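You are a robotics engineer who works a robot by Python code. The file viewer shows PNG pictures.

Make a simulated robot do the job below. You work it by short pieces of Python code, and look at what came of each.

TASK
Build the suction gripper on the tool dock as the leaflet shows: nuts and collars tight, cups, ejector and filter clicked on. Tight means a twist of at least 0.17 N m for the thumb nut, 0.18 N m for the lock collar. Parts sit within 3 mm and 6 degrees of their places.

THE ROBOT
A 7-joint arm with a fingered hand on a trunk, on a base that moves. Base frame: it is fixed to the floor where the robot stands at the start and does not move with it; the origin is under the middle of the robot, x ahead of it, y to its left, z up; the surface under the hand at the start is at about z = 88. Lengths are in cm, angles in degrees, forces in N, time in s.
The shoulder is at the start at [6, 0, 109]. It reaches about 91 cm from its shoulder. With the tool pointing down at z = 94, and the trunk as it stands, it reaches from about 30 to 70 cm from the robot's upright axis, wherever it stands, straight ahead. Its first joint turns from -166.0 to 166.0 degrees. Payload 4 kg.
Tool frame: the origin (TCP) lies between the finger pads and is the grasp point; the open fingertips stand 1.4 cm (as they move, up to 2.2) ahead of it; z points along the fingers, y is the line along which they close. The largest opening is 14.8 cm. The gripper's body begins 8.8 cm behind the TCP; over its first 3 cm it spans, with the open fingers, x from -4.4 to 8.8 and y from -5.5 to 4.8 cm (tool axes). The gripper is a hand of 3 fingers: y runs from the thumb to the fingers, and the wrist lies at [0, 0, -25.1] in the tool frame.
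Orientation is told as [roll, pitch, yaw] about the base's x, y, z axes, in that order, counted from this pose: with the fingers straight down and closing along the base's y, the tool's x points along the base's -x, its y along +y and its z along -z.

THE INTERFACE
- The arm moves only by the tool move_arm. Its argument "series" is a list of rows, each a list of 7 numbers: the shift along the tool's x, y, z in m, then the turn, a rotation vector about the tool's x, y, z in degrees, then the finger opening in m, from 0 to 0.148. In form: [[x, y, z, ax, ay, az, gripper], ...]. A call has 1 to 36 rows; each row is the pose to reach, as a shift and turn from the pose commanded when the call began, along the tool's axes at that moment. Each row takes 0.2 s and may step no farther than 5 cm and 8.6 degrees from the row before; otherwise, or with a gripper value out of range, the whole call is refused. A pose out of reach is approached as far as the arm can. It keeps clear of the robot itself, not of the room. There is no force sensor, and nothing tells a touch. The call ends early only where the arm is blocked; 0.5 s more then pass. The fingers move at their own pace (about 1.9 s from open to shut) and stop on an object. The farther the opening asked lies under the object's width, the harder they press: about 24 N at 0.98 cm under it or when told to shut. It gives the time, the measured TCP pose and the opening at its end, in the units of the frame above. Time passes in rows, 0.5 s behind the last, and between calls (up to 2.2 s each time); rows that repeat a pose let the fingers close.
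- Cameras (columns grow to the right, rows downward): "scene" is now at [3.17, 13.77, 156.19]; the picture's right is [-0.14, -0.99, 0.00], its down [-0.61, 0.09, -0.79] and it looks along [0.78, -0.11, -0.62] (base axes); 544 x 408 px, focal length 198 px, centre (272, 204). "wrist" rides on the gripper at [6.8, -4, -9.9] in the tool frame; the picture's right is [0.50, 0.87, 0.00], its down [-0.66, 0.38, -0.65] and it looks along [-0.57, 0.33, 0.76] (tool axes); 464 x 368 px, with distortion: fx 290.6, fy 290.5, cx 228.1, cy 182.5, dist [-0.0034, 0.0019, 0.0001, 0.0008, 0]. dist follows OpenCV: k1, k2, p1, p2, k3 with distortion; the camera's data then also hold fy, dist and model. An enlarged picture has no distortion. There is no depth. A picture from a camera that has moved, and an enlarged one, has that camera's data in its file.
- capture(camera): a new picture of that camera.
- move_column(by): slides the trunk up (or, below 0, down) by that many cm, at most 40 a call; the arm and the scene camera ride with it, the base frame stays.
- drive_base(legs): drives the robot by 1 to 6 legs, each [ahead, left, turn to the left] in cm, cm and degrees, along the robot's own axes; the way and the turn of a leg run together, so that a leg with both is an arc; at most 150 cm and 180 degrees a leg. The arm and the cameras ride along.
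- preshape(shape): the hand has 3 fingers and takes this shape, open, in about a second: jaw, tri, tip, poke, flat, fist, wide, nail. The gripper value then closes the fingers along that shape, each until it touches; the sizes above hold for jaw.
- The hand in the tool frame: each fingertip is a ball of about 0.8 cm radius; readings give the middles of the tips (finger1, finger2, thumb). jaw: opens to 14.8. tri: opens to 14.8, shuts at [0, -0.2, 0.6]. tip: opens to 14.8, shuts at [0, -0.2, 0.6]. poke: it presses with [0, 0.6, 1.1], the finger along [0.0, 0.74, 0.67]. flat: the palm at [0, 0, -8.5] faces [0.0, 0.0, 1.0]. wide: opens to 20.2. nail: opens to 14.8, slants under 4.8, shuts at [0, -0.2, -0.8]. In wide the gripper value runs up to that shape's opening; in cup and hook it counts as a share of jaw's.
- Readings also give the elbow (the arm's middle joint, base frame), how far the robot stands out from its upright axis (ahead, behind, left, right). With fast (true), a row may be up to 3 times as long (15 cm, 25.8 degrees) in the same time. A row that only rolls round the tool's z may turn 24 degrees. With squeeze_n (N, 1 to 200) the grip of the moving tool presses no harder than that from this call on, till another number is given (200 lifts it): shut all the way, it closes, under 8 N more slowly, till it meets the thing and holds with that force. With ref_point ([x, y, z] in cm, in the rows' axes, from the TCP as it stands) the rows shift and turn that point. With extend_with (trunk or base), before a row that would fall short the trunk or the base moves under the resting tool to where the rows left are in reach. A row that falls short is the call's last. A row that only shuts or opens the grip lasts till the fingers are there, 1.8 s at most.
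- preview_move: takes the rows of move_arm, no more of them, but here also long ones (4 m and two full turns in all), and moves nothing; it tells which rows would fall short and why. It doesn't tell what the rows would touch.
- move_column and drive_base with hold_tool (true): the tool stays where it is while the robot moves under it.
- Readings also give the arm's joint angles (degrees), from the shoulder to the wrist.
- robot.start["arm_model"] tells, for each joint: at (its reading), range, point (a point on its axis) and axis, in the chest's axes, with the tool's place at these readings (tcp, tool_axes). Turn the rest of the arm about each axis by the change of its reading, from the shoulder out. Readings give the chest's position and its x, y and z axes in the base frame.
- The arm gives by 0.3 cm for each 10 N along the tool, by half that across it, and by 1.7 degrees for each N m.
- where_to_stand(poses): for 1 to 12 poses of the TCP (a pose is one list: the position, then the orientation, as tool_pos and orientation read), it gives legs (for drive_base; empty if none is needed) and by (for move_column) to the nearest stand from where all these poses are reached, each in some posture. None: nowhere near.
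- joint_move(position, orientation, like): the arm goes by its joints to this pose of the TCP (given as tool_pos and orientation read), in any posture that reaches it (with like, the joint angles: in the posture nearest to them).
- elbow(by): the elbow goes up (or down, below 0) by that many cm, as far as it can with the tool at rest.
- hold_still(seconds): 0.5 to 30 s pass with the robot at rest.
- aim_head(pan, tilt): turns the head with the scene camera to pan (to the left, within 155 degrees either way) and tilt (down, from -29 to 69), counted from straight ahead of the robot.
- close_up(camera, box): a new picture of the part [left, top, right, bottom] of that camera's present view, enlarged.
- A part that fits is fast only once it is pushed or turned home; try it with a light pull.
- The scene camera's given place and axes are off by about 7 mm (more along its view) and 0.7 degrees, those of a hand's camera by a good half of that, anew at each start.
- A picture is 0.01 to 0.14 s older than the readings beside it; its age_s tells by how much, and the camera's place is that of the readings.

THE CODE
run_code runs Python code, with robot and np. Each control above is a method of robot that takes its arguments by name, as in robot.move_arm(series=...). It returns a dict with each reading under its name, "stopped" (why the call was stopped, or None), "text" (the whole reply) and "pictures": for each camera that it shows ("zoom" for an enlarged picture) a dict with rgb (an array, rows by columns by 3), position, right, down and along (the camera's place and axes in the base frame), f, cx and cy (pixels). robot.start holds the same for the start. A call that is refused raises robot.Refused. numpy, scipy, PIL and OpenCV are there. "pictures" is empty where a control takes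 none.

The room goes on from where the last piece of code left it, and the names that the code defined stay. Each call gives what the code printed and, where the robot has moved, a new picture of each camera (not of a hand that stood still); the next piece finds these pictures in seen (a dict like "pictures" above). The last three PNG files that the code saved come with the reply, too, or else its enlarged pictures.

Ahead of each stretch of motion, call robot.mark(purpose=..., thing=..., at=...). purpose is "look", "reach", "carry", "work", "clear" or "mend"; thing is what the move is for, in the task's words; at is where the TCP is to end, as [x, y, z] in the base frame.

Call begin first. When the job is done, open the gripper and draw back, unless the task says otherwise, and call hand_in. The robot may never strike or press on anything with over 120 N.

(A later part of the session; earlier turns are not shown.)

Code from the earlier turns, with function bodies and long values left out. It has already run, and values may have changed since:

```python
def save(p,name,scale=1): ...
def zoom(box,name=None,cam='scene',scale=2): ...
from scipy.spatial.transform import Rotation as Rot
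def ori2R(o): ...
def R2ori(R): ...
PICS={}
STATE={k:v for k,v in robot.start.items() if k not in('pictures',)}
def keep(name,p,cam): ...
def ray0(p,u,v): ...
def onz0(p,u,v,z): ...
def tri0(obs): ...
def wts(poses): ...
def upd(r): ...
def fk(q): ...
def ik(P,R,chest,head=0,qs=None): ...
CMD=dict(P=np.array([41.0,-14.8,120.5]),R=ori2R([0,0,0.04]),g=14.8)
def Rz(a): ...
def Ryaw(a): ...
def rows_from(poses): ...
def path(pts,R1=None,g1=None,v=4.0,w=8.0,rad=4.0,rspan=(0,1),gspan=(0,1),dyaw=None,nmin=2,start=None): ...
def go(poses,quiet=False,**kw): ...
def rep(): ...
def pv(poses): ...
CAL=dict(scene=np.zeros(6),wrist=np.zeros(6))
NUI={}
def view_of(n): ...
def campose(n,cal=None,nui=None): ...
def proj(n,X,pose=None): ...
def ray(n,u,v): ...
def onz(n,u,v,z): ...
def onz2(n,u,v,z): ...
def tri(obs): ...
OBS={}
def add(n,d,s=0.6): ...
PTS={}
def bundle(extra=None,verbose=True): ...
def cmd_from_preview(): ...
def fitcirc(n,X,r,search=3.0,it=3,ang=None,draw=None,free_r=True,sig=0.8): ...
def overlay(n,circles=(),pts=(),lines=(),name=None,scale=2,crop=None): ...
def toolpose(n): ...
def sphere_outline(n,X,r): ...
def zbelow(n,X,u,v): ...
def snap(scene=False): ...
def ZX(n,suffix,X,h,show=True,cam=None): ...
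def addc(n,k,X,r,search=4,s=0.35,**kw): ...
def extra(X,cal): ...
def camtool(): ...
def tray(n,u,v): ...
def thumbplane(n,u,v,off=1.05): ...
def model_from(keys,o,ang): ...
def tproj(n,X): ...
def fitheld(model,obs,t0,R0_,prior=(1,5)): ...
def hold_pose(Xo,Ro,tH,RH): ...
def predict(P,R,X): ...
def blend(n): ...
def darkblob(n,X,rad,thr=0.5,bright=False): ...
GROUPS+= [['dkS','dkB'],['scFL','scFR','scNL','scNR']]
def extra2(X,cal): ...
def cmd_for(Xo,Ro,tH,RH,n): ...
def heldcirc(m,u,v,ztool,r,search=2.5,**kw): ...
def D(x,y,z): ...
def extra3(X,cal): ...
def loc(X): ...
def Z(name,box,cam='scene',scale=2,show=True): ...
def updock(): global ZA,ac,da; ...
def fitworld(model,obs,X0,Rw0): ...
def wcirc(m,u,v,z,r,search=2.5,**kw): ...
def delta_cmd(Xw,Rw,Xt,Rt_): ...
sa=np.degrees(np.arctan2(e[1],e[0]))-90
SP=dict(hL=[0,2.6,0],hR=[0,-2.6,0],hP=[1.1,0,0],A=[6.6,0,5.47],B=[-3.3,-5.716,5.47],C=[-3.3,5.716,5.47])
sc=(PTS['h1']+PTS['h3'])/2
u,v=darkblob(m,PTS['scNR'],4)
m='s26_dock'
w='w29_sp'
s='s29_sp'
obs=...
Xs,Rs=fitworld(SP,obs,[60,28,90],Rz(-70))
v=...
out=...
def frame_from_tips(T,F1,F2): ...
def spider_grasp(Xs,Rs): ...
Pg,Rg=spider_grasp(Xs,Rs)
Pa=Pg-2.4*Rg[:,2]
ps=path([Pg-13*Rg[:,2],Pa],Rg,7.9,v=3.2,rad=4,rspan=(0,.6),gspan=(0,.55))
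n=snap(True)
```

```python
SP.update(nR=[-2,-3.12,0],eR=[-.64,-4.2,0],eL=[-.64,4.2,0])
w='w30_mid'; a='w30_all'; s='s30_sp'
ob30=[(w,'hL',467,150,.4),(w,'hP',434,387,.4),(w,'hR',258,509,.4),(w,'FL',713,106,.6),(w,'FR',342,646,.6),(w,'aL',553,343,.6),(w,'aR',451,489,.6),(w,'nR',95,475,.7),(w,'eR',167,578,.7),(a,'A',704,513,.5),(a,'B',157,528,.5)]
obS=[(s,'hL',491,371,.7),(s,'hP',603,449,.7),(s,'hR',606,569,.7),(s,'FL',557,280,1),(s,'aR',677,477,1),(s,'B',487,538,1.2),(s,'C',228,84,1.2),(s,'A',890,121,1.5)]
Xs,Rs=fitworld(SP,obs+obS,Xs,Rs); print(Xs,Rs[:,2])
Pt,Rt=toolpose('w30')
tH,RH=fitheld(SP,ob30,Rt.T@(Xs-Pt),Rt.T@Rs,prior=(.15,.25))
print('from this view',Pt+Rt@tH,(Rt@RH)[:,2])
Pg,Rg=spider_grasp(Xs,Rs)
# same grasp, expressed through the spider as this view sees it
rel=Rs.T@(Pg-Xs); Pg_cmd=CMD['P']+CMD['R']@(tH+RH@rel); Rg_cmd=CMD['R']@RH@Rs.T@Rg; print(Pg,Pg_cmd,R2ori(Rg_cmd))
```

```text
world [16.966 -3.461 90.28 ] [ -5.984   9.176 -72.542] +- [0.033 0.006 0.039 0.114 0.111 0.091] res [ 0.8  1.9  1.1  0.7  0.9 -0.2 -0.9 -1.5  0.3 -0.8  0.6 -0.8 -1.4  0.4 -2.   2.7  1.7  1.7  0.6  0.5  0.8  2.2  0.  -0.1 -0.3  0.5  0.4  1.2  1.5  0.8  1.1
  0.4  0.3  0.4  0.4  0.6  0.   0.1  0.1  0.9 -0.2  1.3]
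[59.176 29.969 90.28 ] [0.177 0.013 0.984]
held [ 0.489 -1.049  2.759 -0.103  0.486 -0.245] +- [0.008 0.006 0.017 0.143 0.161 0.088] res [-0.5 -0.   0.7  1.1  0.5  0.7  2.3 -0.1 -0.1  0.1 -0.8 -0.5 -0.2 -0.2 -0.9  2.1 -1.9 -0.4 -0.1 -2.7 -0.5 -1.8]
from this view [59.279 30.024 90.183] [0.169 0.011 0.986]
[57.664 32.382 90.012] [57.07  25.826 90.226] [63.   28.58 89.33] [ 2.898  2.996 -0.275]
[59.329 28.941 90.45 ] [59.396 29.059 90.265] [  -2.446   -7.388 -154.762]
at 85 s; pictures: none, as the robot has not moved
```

```python
Pg=Pg_cmd+[0,0,.03]; Rg=Rg_cmd
a_=path([Pg-.1*Rg[:,2]],Rg,v=.9)
robot.mark(purpose='mend',thing='spider',at=Pg.round(1).tolist())
r=go(a_+[(Pg-.05*Rg[:,2],Rg,7.0),(Pg,Rg,6.2),(Pg,Rg,4.2)],squeeze_n=17); n=snap(True); blend(n)
Z(n+'_mid',[100,70,360,276],'wrist'); ZX(n.replace('w','s'),'sp',Xs+[0,0,1],20)
```

```text
t 88.3 pos [59.24, 29.06, 90.82] err [-0.16  0.    0.53] ori [-3.2, -7.4, -154.9] cmd [  -2.45   -7.39 -154.76] open 5.25 
  tips [[2.0, 1.61, 0.3], [-2.74, 1.62, 0.5], [-0.02, -3.26, 0.44]] q [-36.6, 39.0, -17.8, 107.2, 19.9, 44.7, 71.6] chest [15.18, 11.88, 115.41]
w31 tool [59.239 29.08  90.741] -cmd [-0.157  0.021  0.446] rot [ 0.533  0.273 -0.161]
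at 88 s; pictures: scene, wrist, w31_mid.png, s31_sp.png
```

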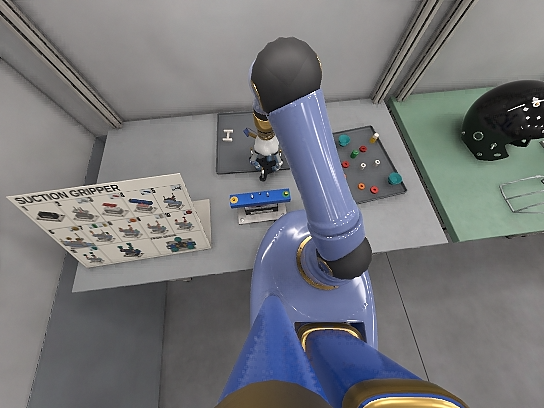

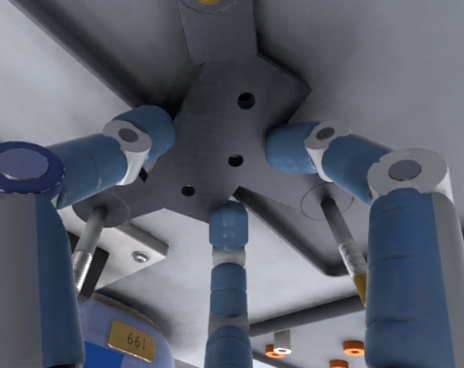

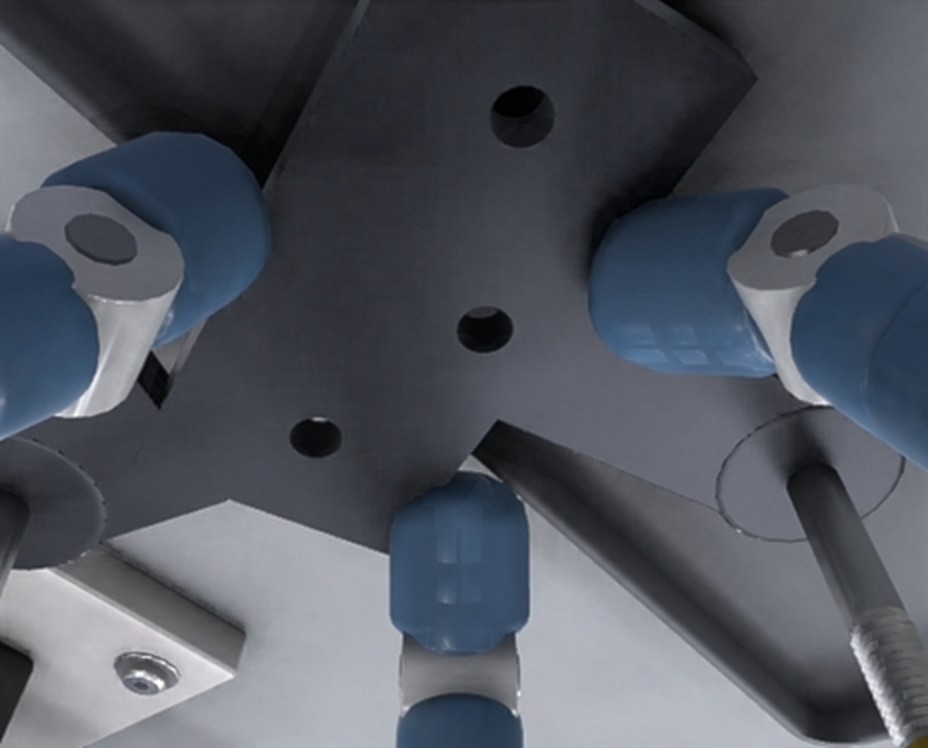

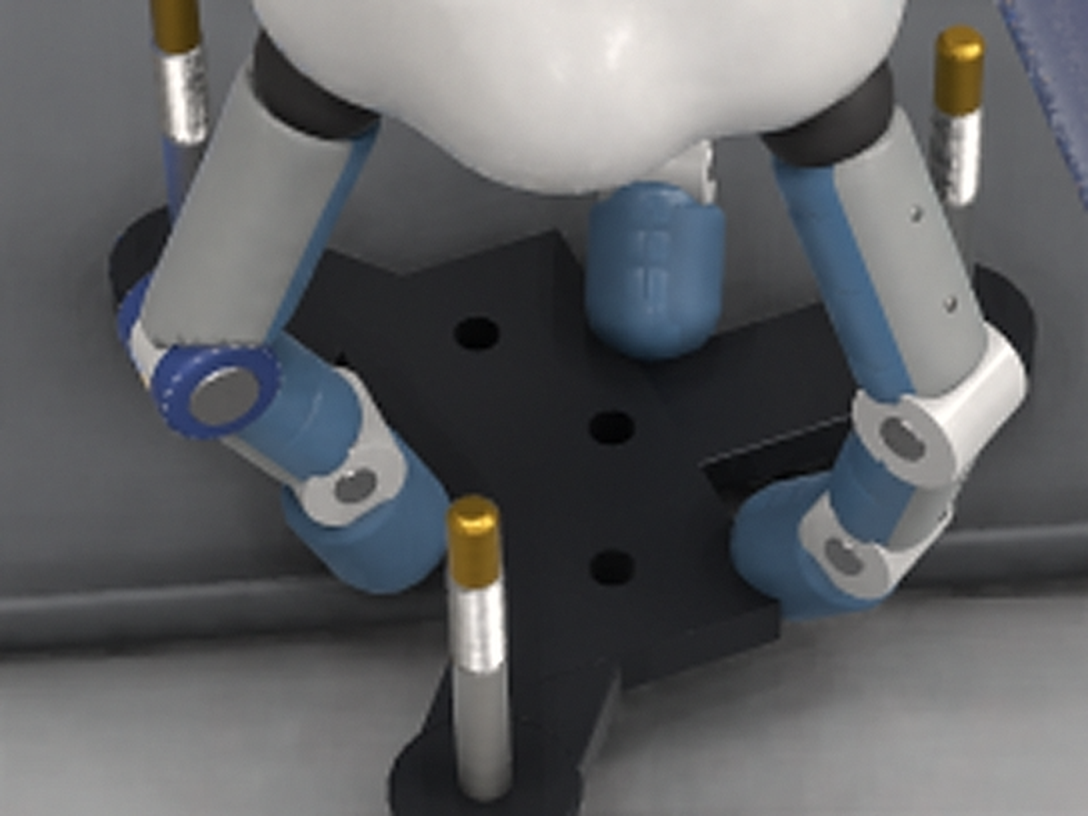

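```python
w='w31_mid'
ob31=[(w,'hL',522,116,.4),(w,'hP',485,330,.4),(w,'hR',315,437,.4),(w,'FL',759,77,.6),(w,'aR',498,419,.6),(w,'nR',160,409,.7),(w,'eR',230,499,.7),(w,'pA',812,474,1)]
tH2,RH2=fitheld(SP,ob31,tH-[0,0,2.3],RH,prior=(1,3))
for t in STATE['fingertips']: print('tip in spider',RH2.T@(np.array(t)-tH2))
PICS['w31']['free']=False; PICS['w31'].pop('blend'); blend('w31'); Pt,Rt=toolpose('w31')
print('spider',Pt+Rt@tH2,(Rt@RH2)[:,2]); print([ (Pt+Rt@t).round(2) for t in np.array(STATE['fingertips'])])
s='s31_sp'
X2,R2=fitworld(SP,ob31+[(s,'hL',476,333,.7),(s,'hP',612,428,.7),(s,'hR',613,567,.7),(s,'FL',556,231,1),(s,'aR',699,464,1),(s,'B',473,511,1.2),(s,'A',960,38,1.5)],Xs,Rs); print(X2,R2[:,2])
for t in STATE['fingertips']: print('tip in spider',R2.T@(Pt+Rt@t-X2))
```

```text
held [ 0.366 -0.843  0.55   0.833 -1.57   0.954] +- [0.014 0.01  0.028 0.307 0.337 0.134] res [-0.5  0.3  0.2 -0.9  1.8  0.5  0.2  0.1 -0.1 -0.9 -0.1  1.2 -2.5 -1.1  0.   1.2]
tip in spider [2.424 1.645 0.406]
tip in spider [ 2.495 -3.081 -0.003]
tip in spider [-2.415 -0.415  0.01 ]
spider [59.179 29.977 90.131] [ 0.193 -0.006  0.981]
[array([61.71, 28.44, 90.04]), array([57.43, 26.44, 90.45]), array([57.84, 32.01, 90.42])]
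world [16.998 -3.434 90.17 ] [ -5.59   10.932 -73.019] +- [0.005 0.006 0.009 0.19  0.141 0.097] res [ 0.3 -1.1  0.4 -0.9  1.   1.7  1.2 -1.2  0.  -0.6 -1.1  2.1 -3.3  0.   0.2  1.2  0.8  1.2 -0.  -0.   0.2  0.8  0.7 -1.1 -0.2 -0.7  0.6  2.1  0.2  1.6]
[59.204 30.    90.17 ] [ 0.199 -0.007  0.98 ]
tip in spider [2.434 1.622 0.38 ]
tip in spider [ 2.513 -3.102 -0.051]
tip in spider [-2.4   -0.442 -0.043]
at 88 s; pictures: none, as the robot has not moved
```

```python
def spider_grasp2(Xs,Rs,zf=89.33):
    c=np.array([1.12,-.5,0]); r_=4.52
    u=lambda a:np.array([np.cos(np.radians(a)),np.sin(np.radians(a)),0])
    T=Xs+Rs@(c+r_*u(155)+[0,0,-.58]); F2=Xs+Rs@(c+r_*u(-85)+[0,0,-.58]); F1=Xs+Rs@(c+r_*u(35)+[0,0,-.4]); F1[2]=zf
    print(T,F2,F1,Rs.T@(F1-Xs)); return frame_from_tips(T,F1,F2)
Xs2=Xs+[.02,.02,-.04]
Pg,Rg=spider_grasp2(Xs2,Rs); print(Pg,R2ori(Rg))
Pa=Pg-2.1*Rg[:,2]
P0,Rc=CMD['P'].copy(),CMD['R'].copy()
a_=[(P0+[0,0,.35],Rc,6.0),(P0+[0,0,.9],Rc,6.8),(P0+[0,0,1.6],Rc,7.4),(P0+[.1,0,2.1],Rc,7.8)]
ps=a_+path([Pa],Rg,8.8,start=a_[-1]); pv(ps)
robot.mark(purpose='mend',thing='spider',at=Pa.round(1).tolist())
r=go(ps); n=snap(True); blend(n)
Z(n+'_all',[0,0,464,368],'wrist'); Z(n+'_mid',[110,20,350,210],'wrist'); ZX(n.replace('w','s'),'sp',Xs+[0,0,2],24)
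```

```text
[59.125 33.275 89.62 ] [55.247 26.52  90.407] [62.984 26.473 89.33 ] [ 4.814  2.071 -0.27 ]
[59.202 28.778 90.379] [  2.119  -7.926 179.657]
10 rows; every row is in reach
fingertips at the last pose, as now bent (base frame): [[61.4, 27.2, 92.0], [56.6, 27.2, 92.4], [59.4, 32.1, 91.9]]
t 90.6 pos [59.56, 28.66, 92.6] err [ 0.07 -0.19  0.14] ori [2.3, -8.0, 179.9] cmd [  2.12  -7.93 179.66] open 8.66 
  tips [[4.52, 2.62, 0.63], [-4.52, 2.59, 0.61], [0.01, -5.22, 0.63]] q [-44.1, 38.8, -26.9, 106.4, 23.3, 49.1, 94.2] chest [15.29, 11.84, 115.44]
w32 tool [59.467 28.826 92.616] -cmd [-0.024 -0.027  0.158] rot [-0.148  0.107  0.176]
at 91 s; pictures: scene, wrist, w32_all.png, w32_mid.png, s32_sp.png
```

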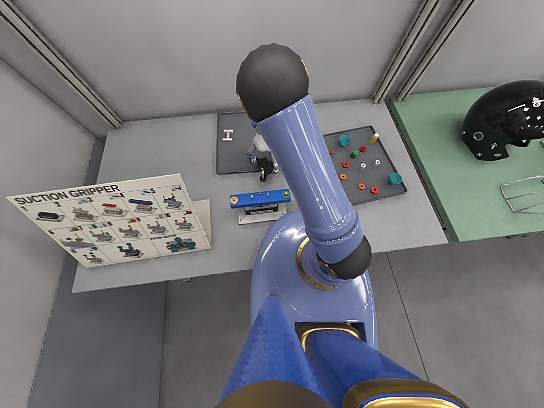

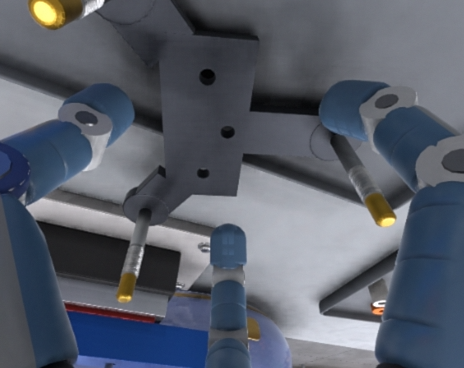

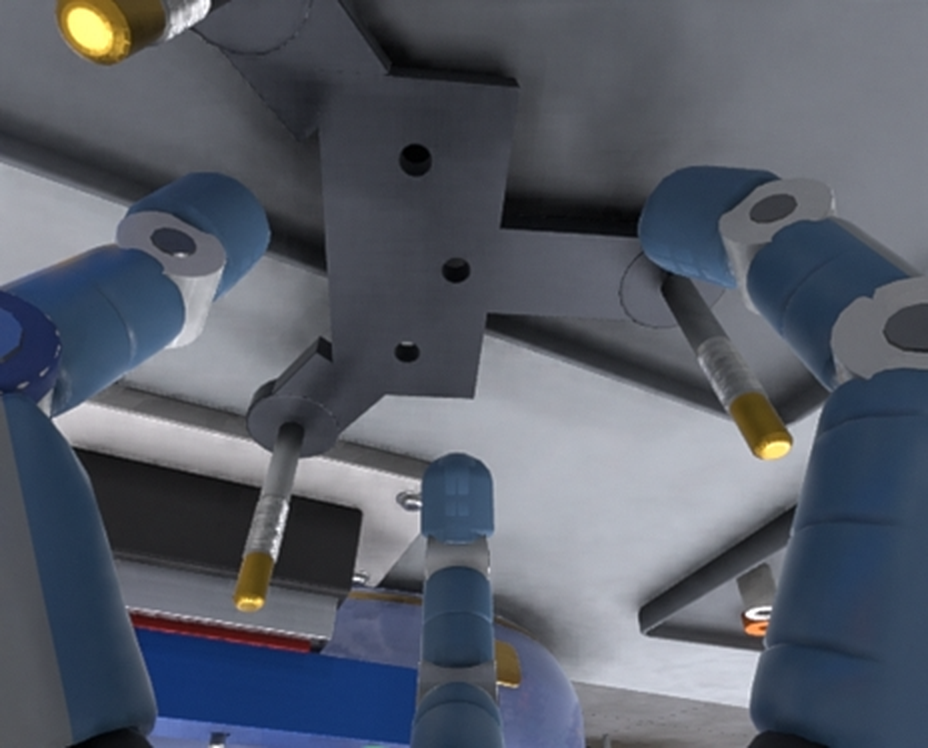

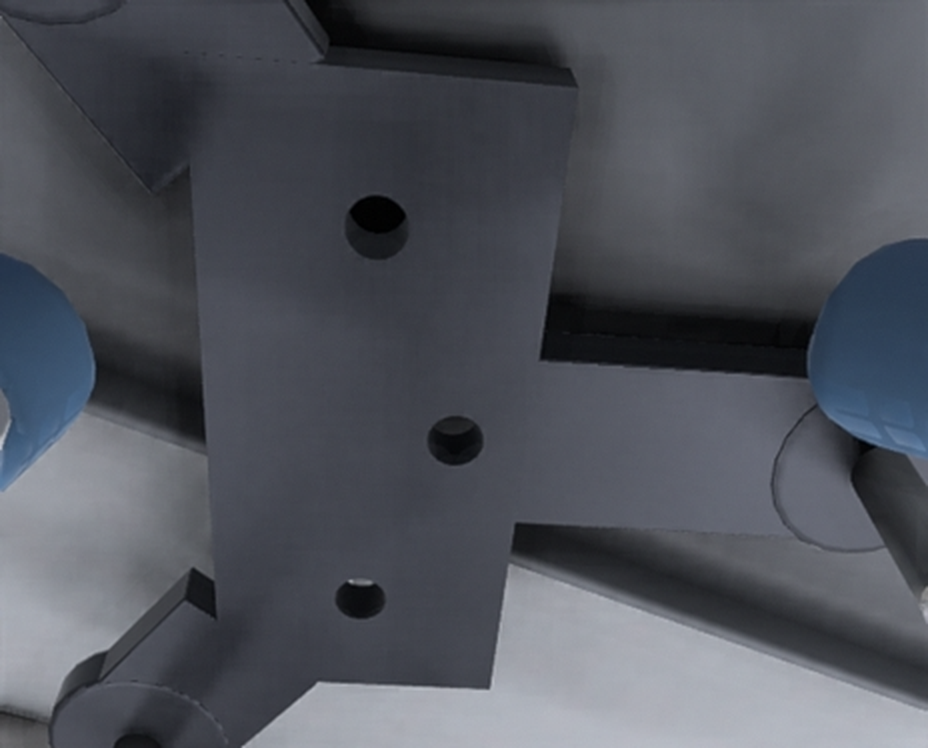

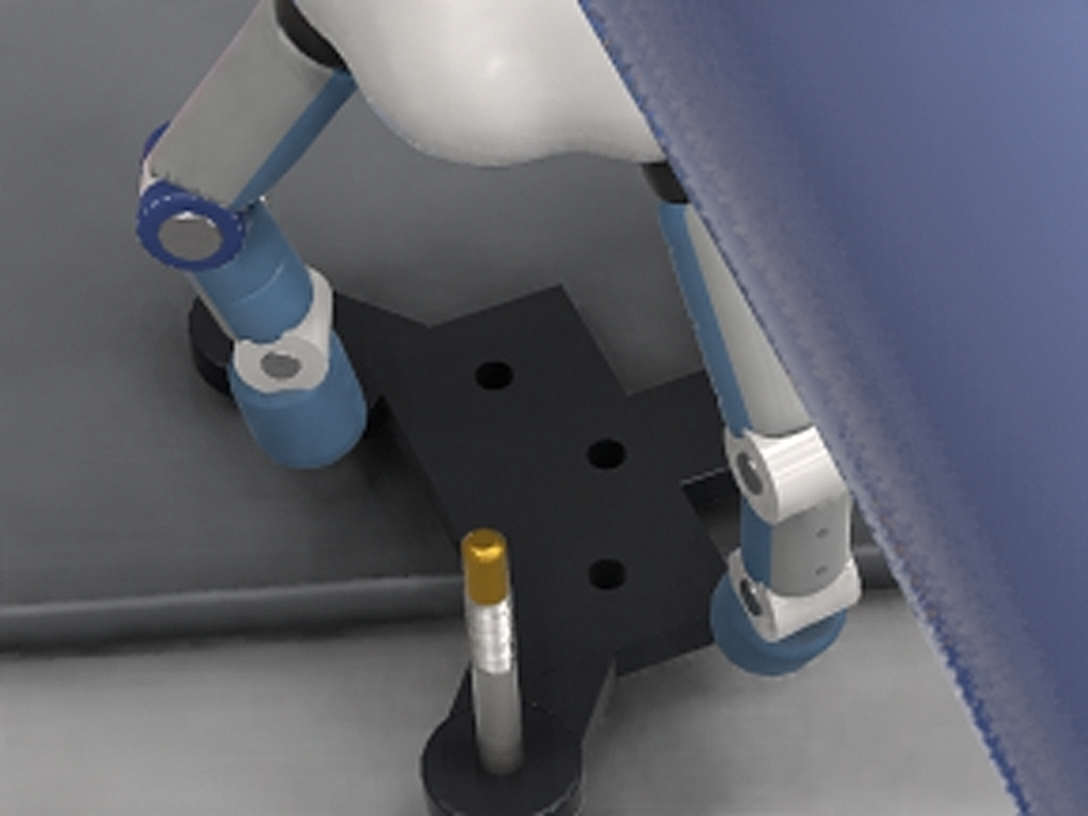

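```python
w='w32_mid'; a='w32_all'; s='s32_sp'
ob32=[(w,'hL',377,227,.4),(w,'hP',455,440,.4),(w,'hR',360,598,.4),(w,'FL',579,86,.6),(w,'FR',490,689,.6),(w,'aL',540,360,.6),(w,'aR',514,522,.6),(w,'nR',217,619,.7),(w,'eR',317,681,.7),(w,'eL',323,62,.7),(a,'A',774,449,.5),(a,'B',250,603,.5),(a,'C',88,27,.7)]
obS=[(s,'hL',494,376,.7),(s,'hP',606,454,.7),(s,'hR',607,574,.7),(s,'FL',560,284,1),(s,'aR',680,484,1),(s,'B',484,543,1.2)]
Pt,Rt=toolpose('w32')
tH,RH=fitheld(SP,ob32,Rt.T@(Xs-Pt),Rt.T@Rs,prior=(.5,2)); print('from this view',Pt+Rt@tH,(Rt@RH)[:,2])
Xs,Rs=fitworld(SP,ob32+obS,Xs,Rs); print(Xs,Rs[:,2])
th=np.radians(np.arange(0,360,10))
for nm,c in dict(A=[6.6,0],B=[-3.3,-5.716],C=[-3.3,5.716]).items():
    print(nm,'lowest',min((Xs+Rs@[c[0]+1.4*np.cos(t),c[1]+1.4*np.sin(t),-.66])[2] for t in th).round(2))
for v in([5,1.165,0],[4.2,1.165,0],[2,2.5,0],[-2,1.4,0],[1.6,-4.2,0]): print(v,(Xs+Rs@v).round(2))
```

```text
held [ 0.082 -1.268  2.288  0.102  0.878  0.677] +- [0.008 0.005 0.015 0.152 0.093 0.07 ] res [-0.1 -0.1  1.   0.6  0.5  0.6  1.6 -0.2  0.5 -0.3 -0.1 -0.1  1.4 -0.5 -0.3  0.9 -2.7 -0.1 -2.3  0.3 -0.3 -1.2 -1.4 -1.2  0.2  0.5]
from this view [59.264 29.977 90.208] [0.162 0.011 0.987]
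world [17.031 -3.472 90.179] [ -5.714   8.433 -73.155] +- [0.006 0.005 0.009 0.126 0.084 0.074] res [-0.1  0.4  1.   0.7  1.   0.7  0.8  0.3  0.7 -0.1 -0.4 -0.1  1.3 -0.5  0.2  0.9 -2.3  0.1 -2.2  0.9 -1.  -2.4 -1.3 -1.9  1.3 -0.3 -0.6 -1.5 -0.4 -0.7 -0.5
 -0.2  0.2 -1.3 -1.2 -1.1 -0.5  1.9]
[59.242 29.966 90.179] [0.165 0.014 0.986]
A lowest 88.94
B lowest 90.37
C lowest 88.58
[5, 1.165, 0] [62.31 25.88 89.73]
[4.2, 1.165, 0] [61.99 26.61 89.77]
[2, 2.5, 0] [62.3  29.16 89.68]
[-2, 1.4, 0] [59.69 32.36 90.07]
[1.6, -4.2, 0] [56.11 26.79 90.75]
at 91 s; pictures: none, as the robot has not moved
```

```python
Pg,Rg=spider_grasp2(Xs,Rs,zf=89.32)
rel=Rs.T@(Pg-Xs); Pg_cmd=CMD['P']+CMD['R']@(tH+RH@rel); Rg_cmd=CMD['R']@RH@Rs.T@Rg; print(Pg,Pg_cmd,R2ori(Rg_cmd))
Pg=Pg_cmd+[0,0,.03]; Rg=Rg_cmd
robot.mark(purpose='mend',thing='spider',at=Pg.round(1).tolist())
r=go(path([Pg],Rg,8.4,v=.8,gspan=(.6,1))); n=snap(True); blend(n)
Z(n+'_mid',[90,50,370,272],'wrist'); ZX(n.replace('w','s'),'sp',Xs+[0,0,1],20)
```

```text
[59.212 33.251 89.549] [55.257 26.537 90.305] [63.008 26.41  89.32 ] [ 4.816  2.073 -0.278]
[59.235 28.755 90.319] [59.246 28.825 90.27 ] [  1.956  -7.023 178.872]
t 92.0 pos [59.18, 28.76, 90.37] err [-0.07 -0.07  0.07] ori [1.8, -7.0, 178.9] cmd [  1.96  -7.02 178.87] open 8.23 
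  tips [[4.2, 2.36, 0.45], [-4.33, 2.58, 0.5], [-0.03, -5.02, 0.62]] q [-43.4, 40.5, -25.6, 108.0, 25.3, 44.7, 93.6] chest [15.27, 11.85, 115.44]
w33 tool [59.173 28.794 90.366] -cmd [-0.073 -0.031  0.067] rot [0.115 0.031 0.108]
at 92 s; pictures: scene, wrist, w33_mid.png, s33_sp.png
```

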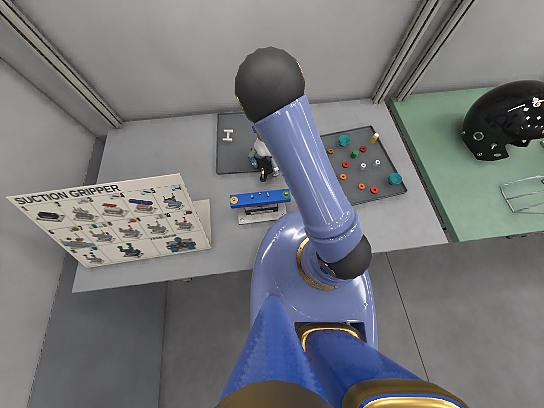

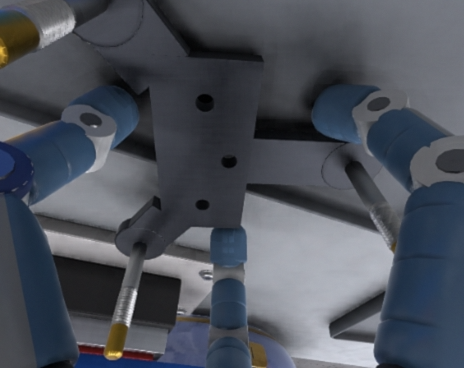

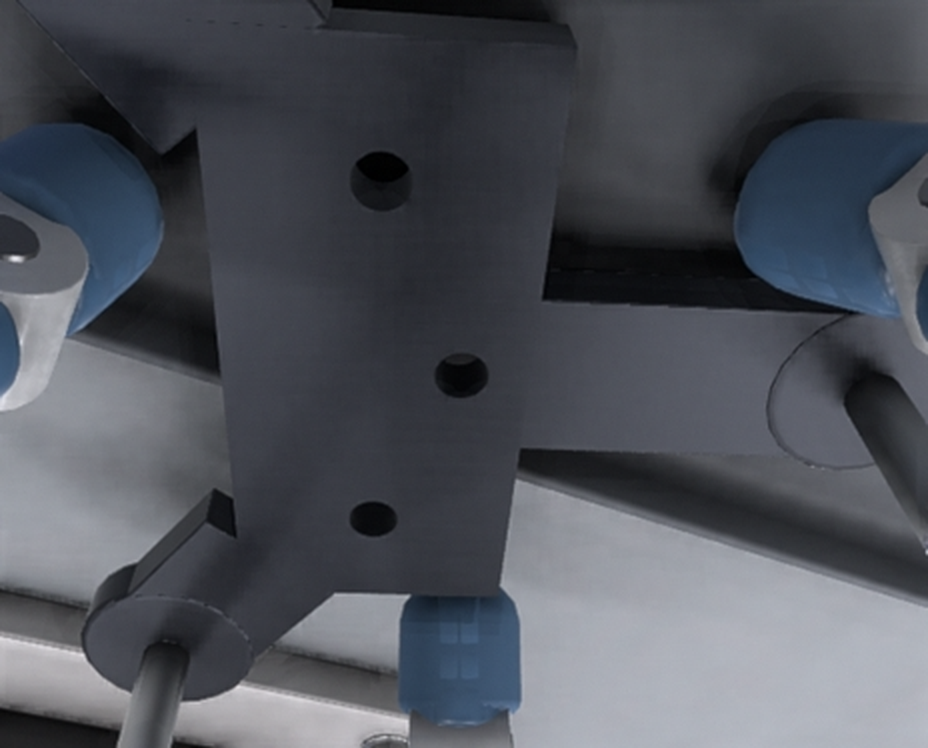

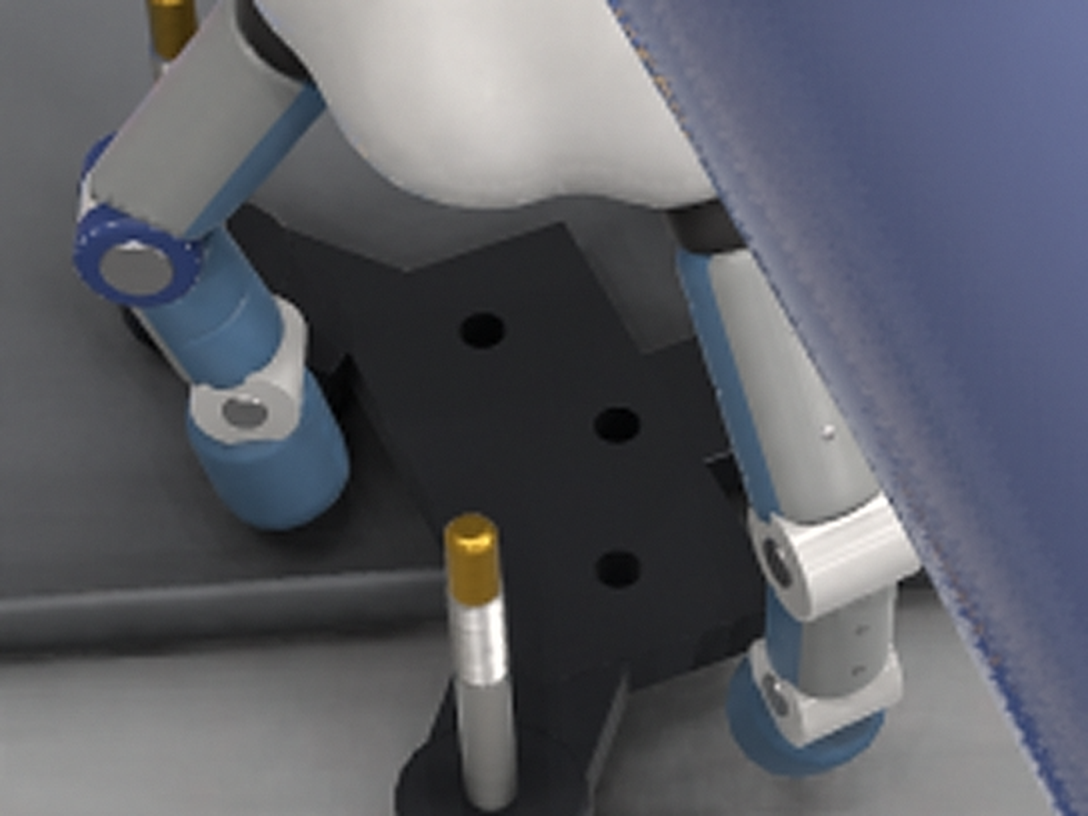

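```python
robot.mark(purpose='mend',thing='spider',at=Pg.round(1).tolist())
r=go([(Pg,Rg,6.2)],squeeze_n=10)
r=go(path([Pg+[0,0,1.5]],v=.7)); n=snap(True); blend(n)
Z(n+'_mid',[90,50,370,272],'wrist'); Z(n+'_all',[0,0,464,368],'wrist'); ZX(n.replace('w','s'),'sp',Xs+[0,0,2],20)
```

```text
t 93.3 pos [59.35, 28.71, 90.46] err [ 0.1  -0.12  0.16] ori [1.7, -7.1, 179.0] cmd [  1.96  -7.02 178.87] open 5.89 
  tips [[3.39, 1.79, 0.5], [-3.23, 1.8, 0.53], [0.03, -3.31, 0.52]] q [-43.3, 40.6, -25.6, 108.0, 25.4, 44.7, 93.4] chest [15.28, 11.86, 115.44]
t 94.4 pos [59.31, 28.76, 91.77] err [ 0.06 -0.07 -0.03] ori [1.7, -7.1, 179.0] cmd [  1.96  -7.02 178.87] open 6.2 
  tips [[3.33, 2.04, 0.59], [-3.35, 1.94, 0.6], [0.0, -3.9, 0.59]] q [-44.0, 38.7, -26.6, 108.0, 24.3, 46.6, 94.3] chest [15.28, 11.86, 115.44]
w34 tool [59.187 28.813 91.948] -cmd [-0.06  -0.012  0.148] rot [0.095 0.098 0.021]
at 94 s; pictures: scene, wrist, w34_mid.png, w34_all.png, s34_sp.png
```

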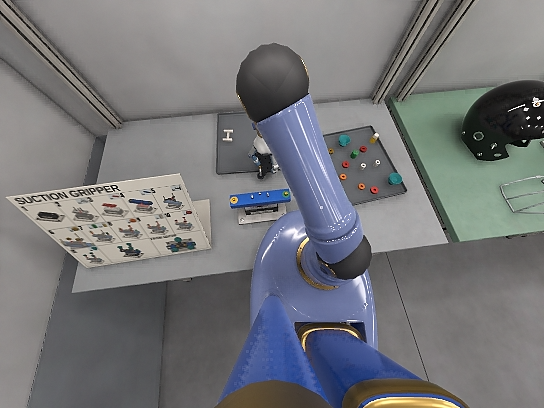

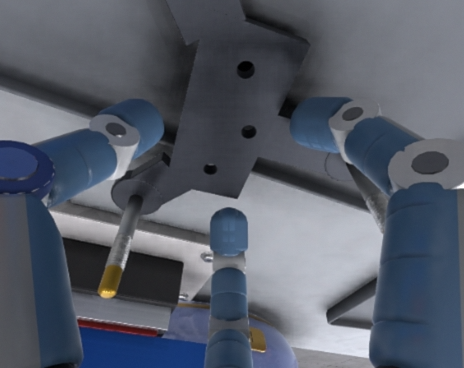

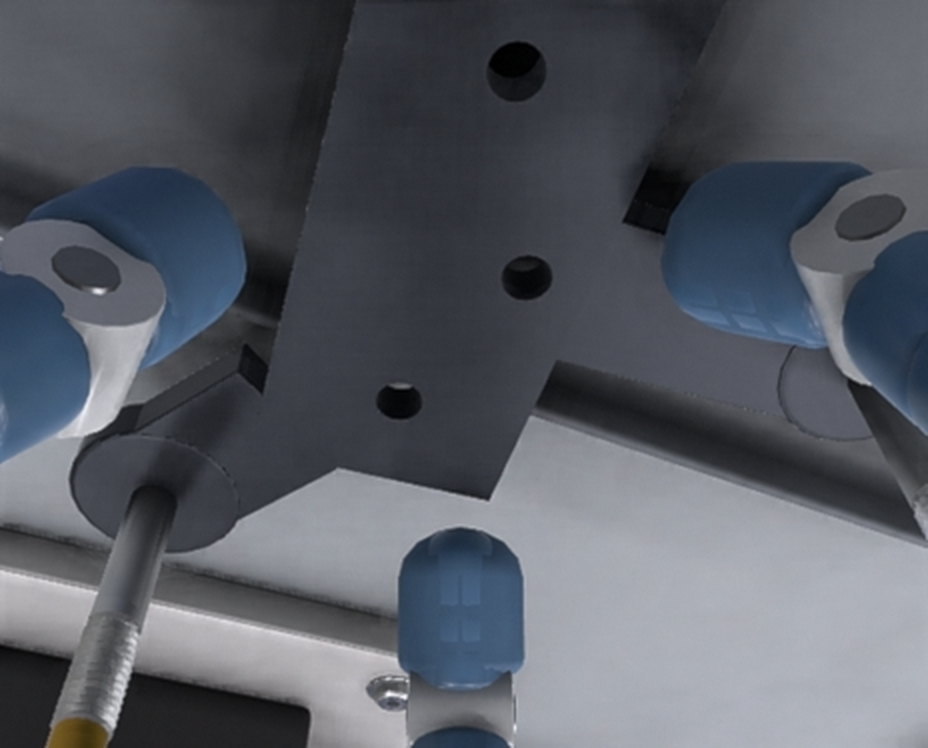

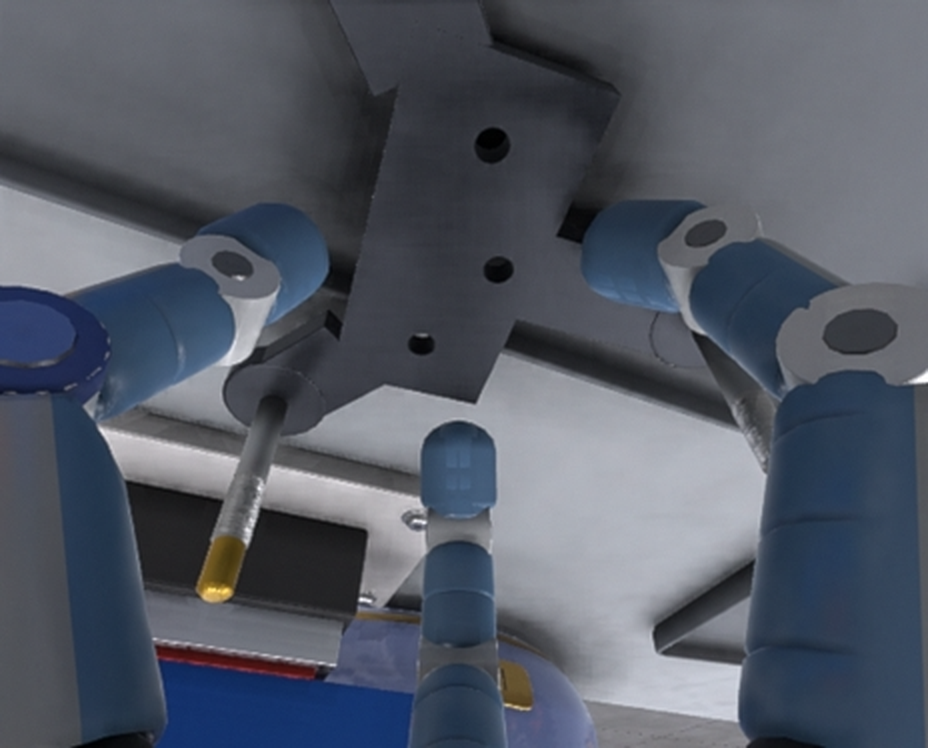

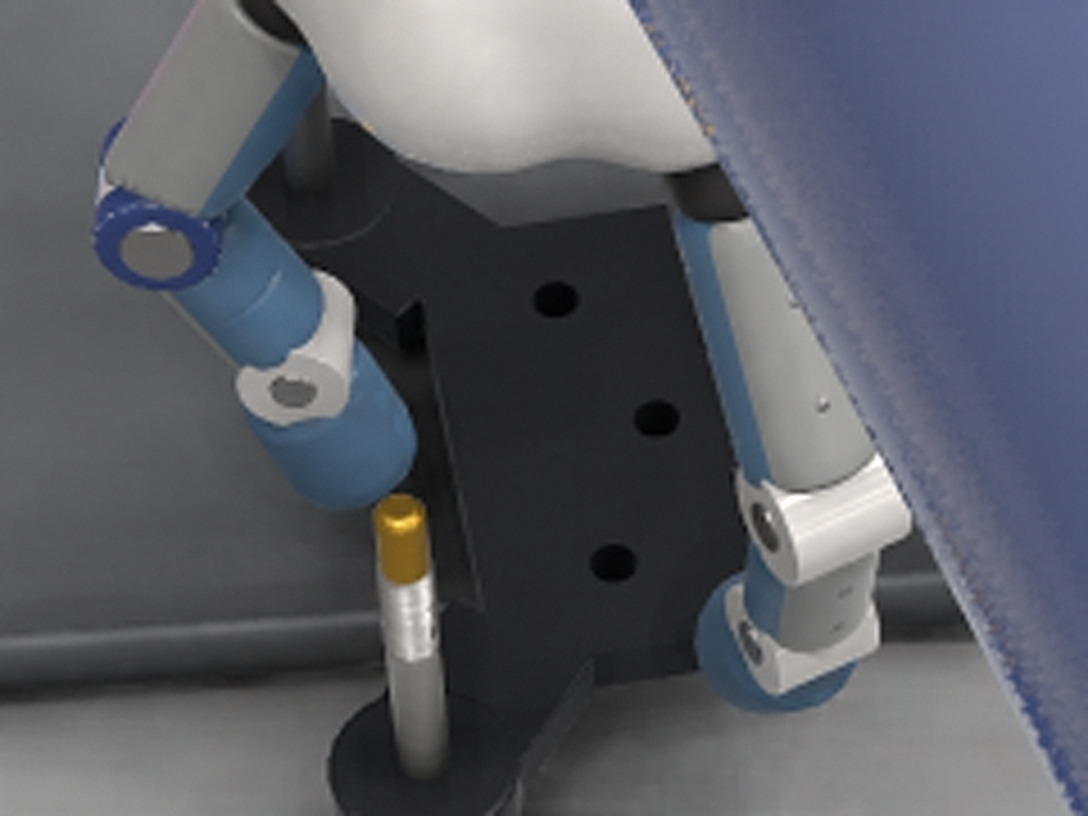

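```python
w='w34_mid'; a='w34_all'; s='s34_sp'
ob34=[(w,'hL',516,71,.4),(w,'hP',527,277,.4),(w,'hR',399,401,.4),(a,'FL',621,95,.5),(w,'FR',490,500,.6),(w,'aL',622,222,.6),(w,'aR',555,360,.6),(w,'nR',264,396,.7),(w,'eR',338,467,.7),(a,'eL',488,46,.6),(a,'B',214,594,.7),(w,'pB',155,492,1.5)]
SP.update(pB=[-3.3,-5.716,0])
obS=[(s,'hL',556,299,.7),(s,'hP',656,418,.7),(s,'hR',613,563,.7),(s,'FL',668,205,1),(s,'eL',499,227,1),(s,'B',399,511,1.2)]
Xs,Rs=fitworld(SP,ob34+obS,Xs,Rz(-13)@Rs); print(Xs,Rs[:,2],Rot.from_matrix(Rs).as_euler('ZYX',degrees=True))
for nm,c in dict(A=[6.6,0],B=[-3.3,-5.716],C=[-3.3,5.716]).items():
    print(nm,'lowest',min((Xs+Rs@[c[0]+1.4*np.cos(t),c[1]+1.4*np.sin(t),-.66])[2] for t in th).round(2))
for v in([2,2.5,0],[2,-2.5,0],[-2,0,0],[1.6,-4.2,0]): print(v,(Xs+Rs@v).round(2))
for z in(89.5,89.7,89.9,90.1):
    print(z,'outer edge from behind',[onz2(w,u,v,z)[:2].round(2).tolist() for u,v in[(540,415),(920,543)]],'top from the front',[onz2(s,u,v,z)[:2].round(2).tolist() for u,v in[(100,628),(350,617),(1000,580)]])
```

```text
world [17.957 -4.101 90.108] [ -5.163   6.414 -86.693] +- [0.006 0.005 0.009 0.192 0.137 0.099] res [ 1.3 -0.7  0.5  0.7  0.3  0.9  2.4 -1.3 -0.2  1.   0.4 -0.5  1.8 -0.7 -1.8  1.1 -2.8  0.4  1.3 -0.2  0.5 -0.6 -0.2  2.2 -1.7  1.1 -0.9  1.4 -0.8  1.1 -1.6
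 -0.4 -1.9  0.7  0.4  2.4]
[60.242 29.463 90.108] [0.13  0.007 0.992] [-79.434   1.005  -7.401]
A lowest 89.16
B lowest 90.07
C lowest 88.59
[2, 2.5, 0] [63.04 27.96 89.75]
[2, -2.5, 0] [58.17 27.04 90.4 ]
[-2, 0, 0] [59.87 31.43 90.14]
[1.6, -4.2, 0] [56.44 27.12 90.62]
89.5 outer edge from behind [[57.72, 26.47], [58.39, 18.43]] top from the front [[57.18, 36.6], [57.38, 32.89], [58.05, 23.22]]
89.7 outer edge from behind [[57.89, 26.58], [58.55, 18.68]] top from the front [[57.06, 36.57], [57.26, 32.88], [57.92, 23.23]]
89.9 outer edge from behind [[58.07, 26.69], [58.71, 18.94]] top from the front [[56.94, 36.55], [57.14, 32.86], [57.8, 23.24]]
90.1 outer edge from behind [[58.24, 26.81], [58.88, 19.2]] top from the front [[56.82, 36.52], [57.01, 32.84], [57.68, 23.26]]
at 94 s; pictures: none, as the robot has not moved
```

```python
sa=Rot.from_matrix(Rs).as_euler('ZYX',degrees=True)[0]
u_=lambda a:np.array([np.cos(np.radians(a)),np.sin(np.radians(a)),0])
f1=Xs+Rs@[3.12,2.35,0]; f1[2]=89.45; r_=4.75
c=f1-r_*u_(sa+60); T=c+r_*u_(sa+180); F2=c+r_*u_(sa-60); T[2]=90.8; F2[2]=90.45
Pp,Rp=frame_from_tips(T,f1,F2); Pp=f1-Rp@[r_*.866,r_/2,.6]; print(Pp,R2ori(Rp),CMD['P'])
off=np.array([0,.05,-.06])
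push=1.85*u_(187)
a_=path([Pp+off+[0,0,1.4],Pp+off],Rp,7.9,v=1.0,rad=.8,rspan=(0,.6),gspan=(0,.4))
b_=path([Pp+off+push],v=.55,start=a_[-1])
Xs_pred=Xs+1.25*u_(187); Rs_pred=Rz(-7)@Rs
def spider_grasp3(Xs,Rs,zf=89.34,y0=0.):
    T=Xs+Rs@[-2.8,y0,-.55]; F2=Xs+Rs@[2.85,y0-3.25,-.62]; F1=Xs+Rs@[2.85,y0+3.25,-.5]; F1[2]=max(zf,F1[2]-.1)
    print(T,F2,F1,Rs.T@(F1-Xs)); return frame_from_tips(T,F1,F2)
Pg,Rg=spider_grasp3(Xs_pred,Rs_pred); Pa=Pg-2.1*Rg[:,2]
c_=path([Pp+off+push+[.3,0,1.6],Pa],Rg,v=1.2,rad=1,start=b_[-1]); pv(a_+b_+c_)
robot.mark(purpose='mend',thing='spider',at=Pa.round(1).tolist())
r=go(a_+b_+c_); n=snap(True); blend(n)
Z(n+'_all',[0,0,464,368],'wrist'); Z(n+'_mid',[110,30,350,220],'wrist'); ZX(n.replace('w','s'),'sp',Xs+[0,0,2],24)
```

```text
[58.774 28.348 90.815] [  -6.754   -6.93  -169.434] [59.246 28.825 91.8  ]
[58.755 32.11  89.612] [55.881 26.264 89.862] [62.329 26.679 89.34 ] [ 2.847  3.225 -0.305]
16 rows; every row is in reach
fingertips at the last pose, as now bent (base frame): [[62.6, 26.5, 91.4], [55.9, 26.1, 92.0], [58.9, 32.2, 91.7]]
t 98.2 pos [59.21, 28.17, 92.44] err [ 0.   -0.19  0.14] ori [-0.3, -4.4, -176.2] cmd [  -0.12   -4.62 -176.32] open 7.9 
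  tips [[4.07, 2.37, 0.69], [-4.11, 2.39, 0.65], [0.06, -4.76, 0.56]] q [-42.5, 35.6, -25.0, 111.6, 24.0, 42.4, 88.6] chest [15.28, 11.86, 115.44]
w35 tool [59.08  28.198 92.509] -cmd [-0.126 -0.161  0.213] rot [ 0.107 -0.058  0.153]
at 98 s; pictures: scene, wrist, w35_all.png, w35_mid.png, s35_sp.png
```

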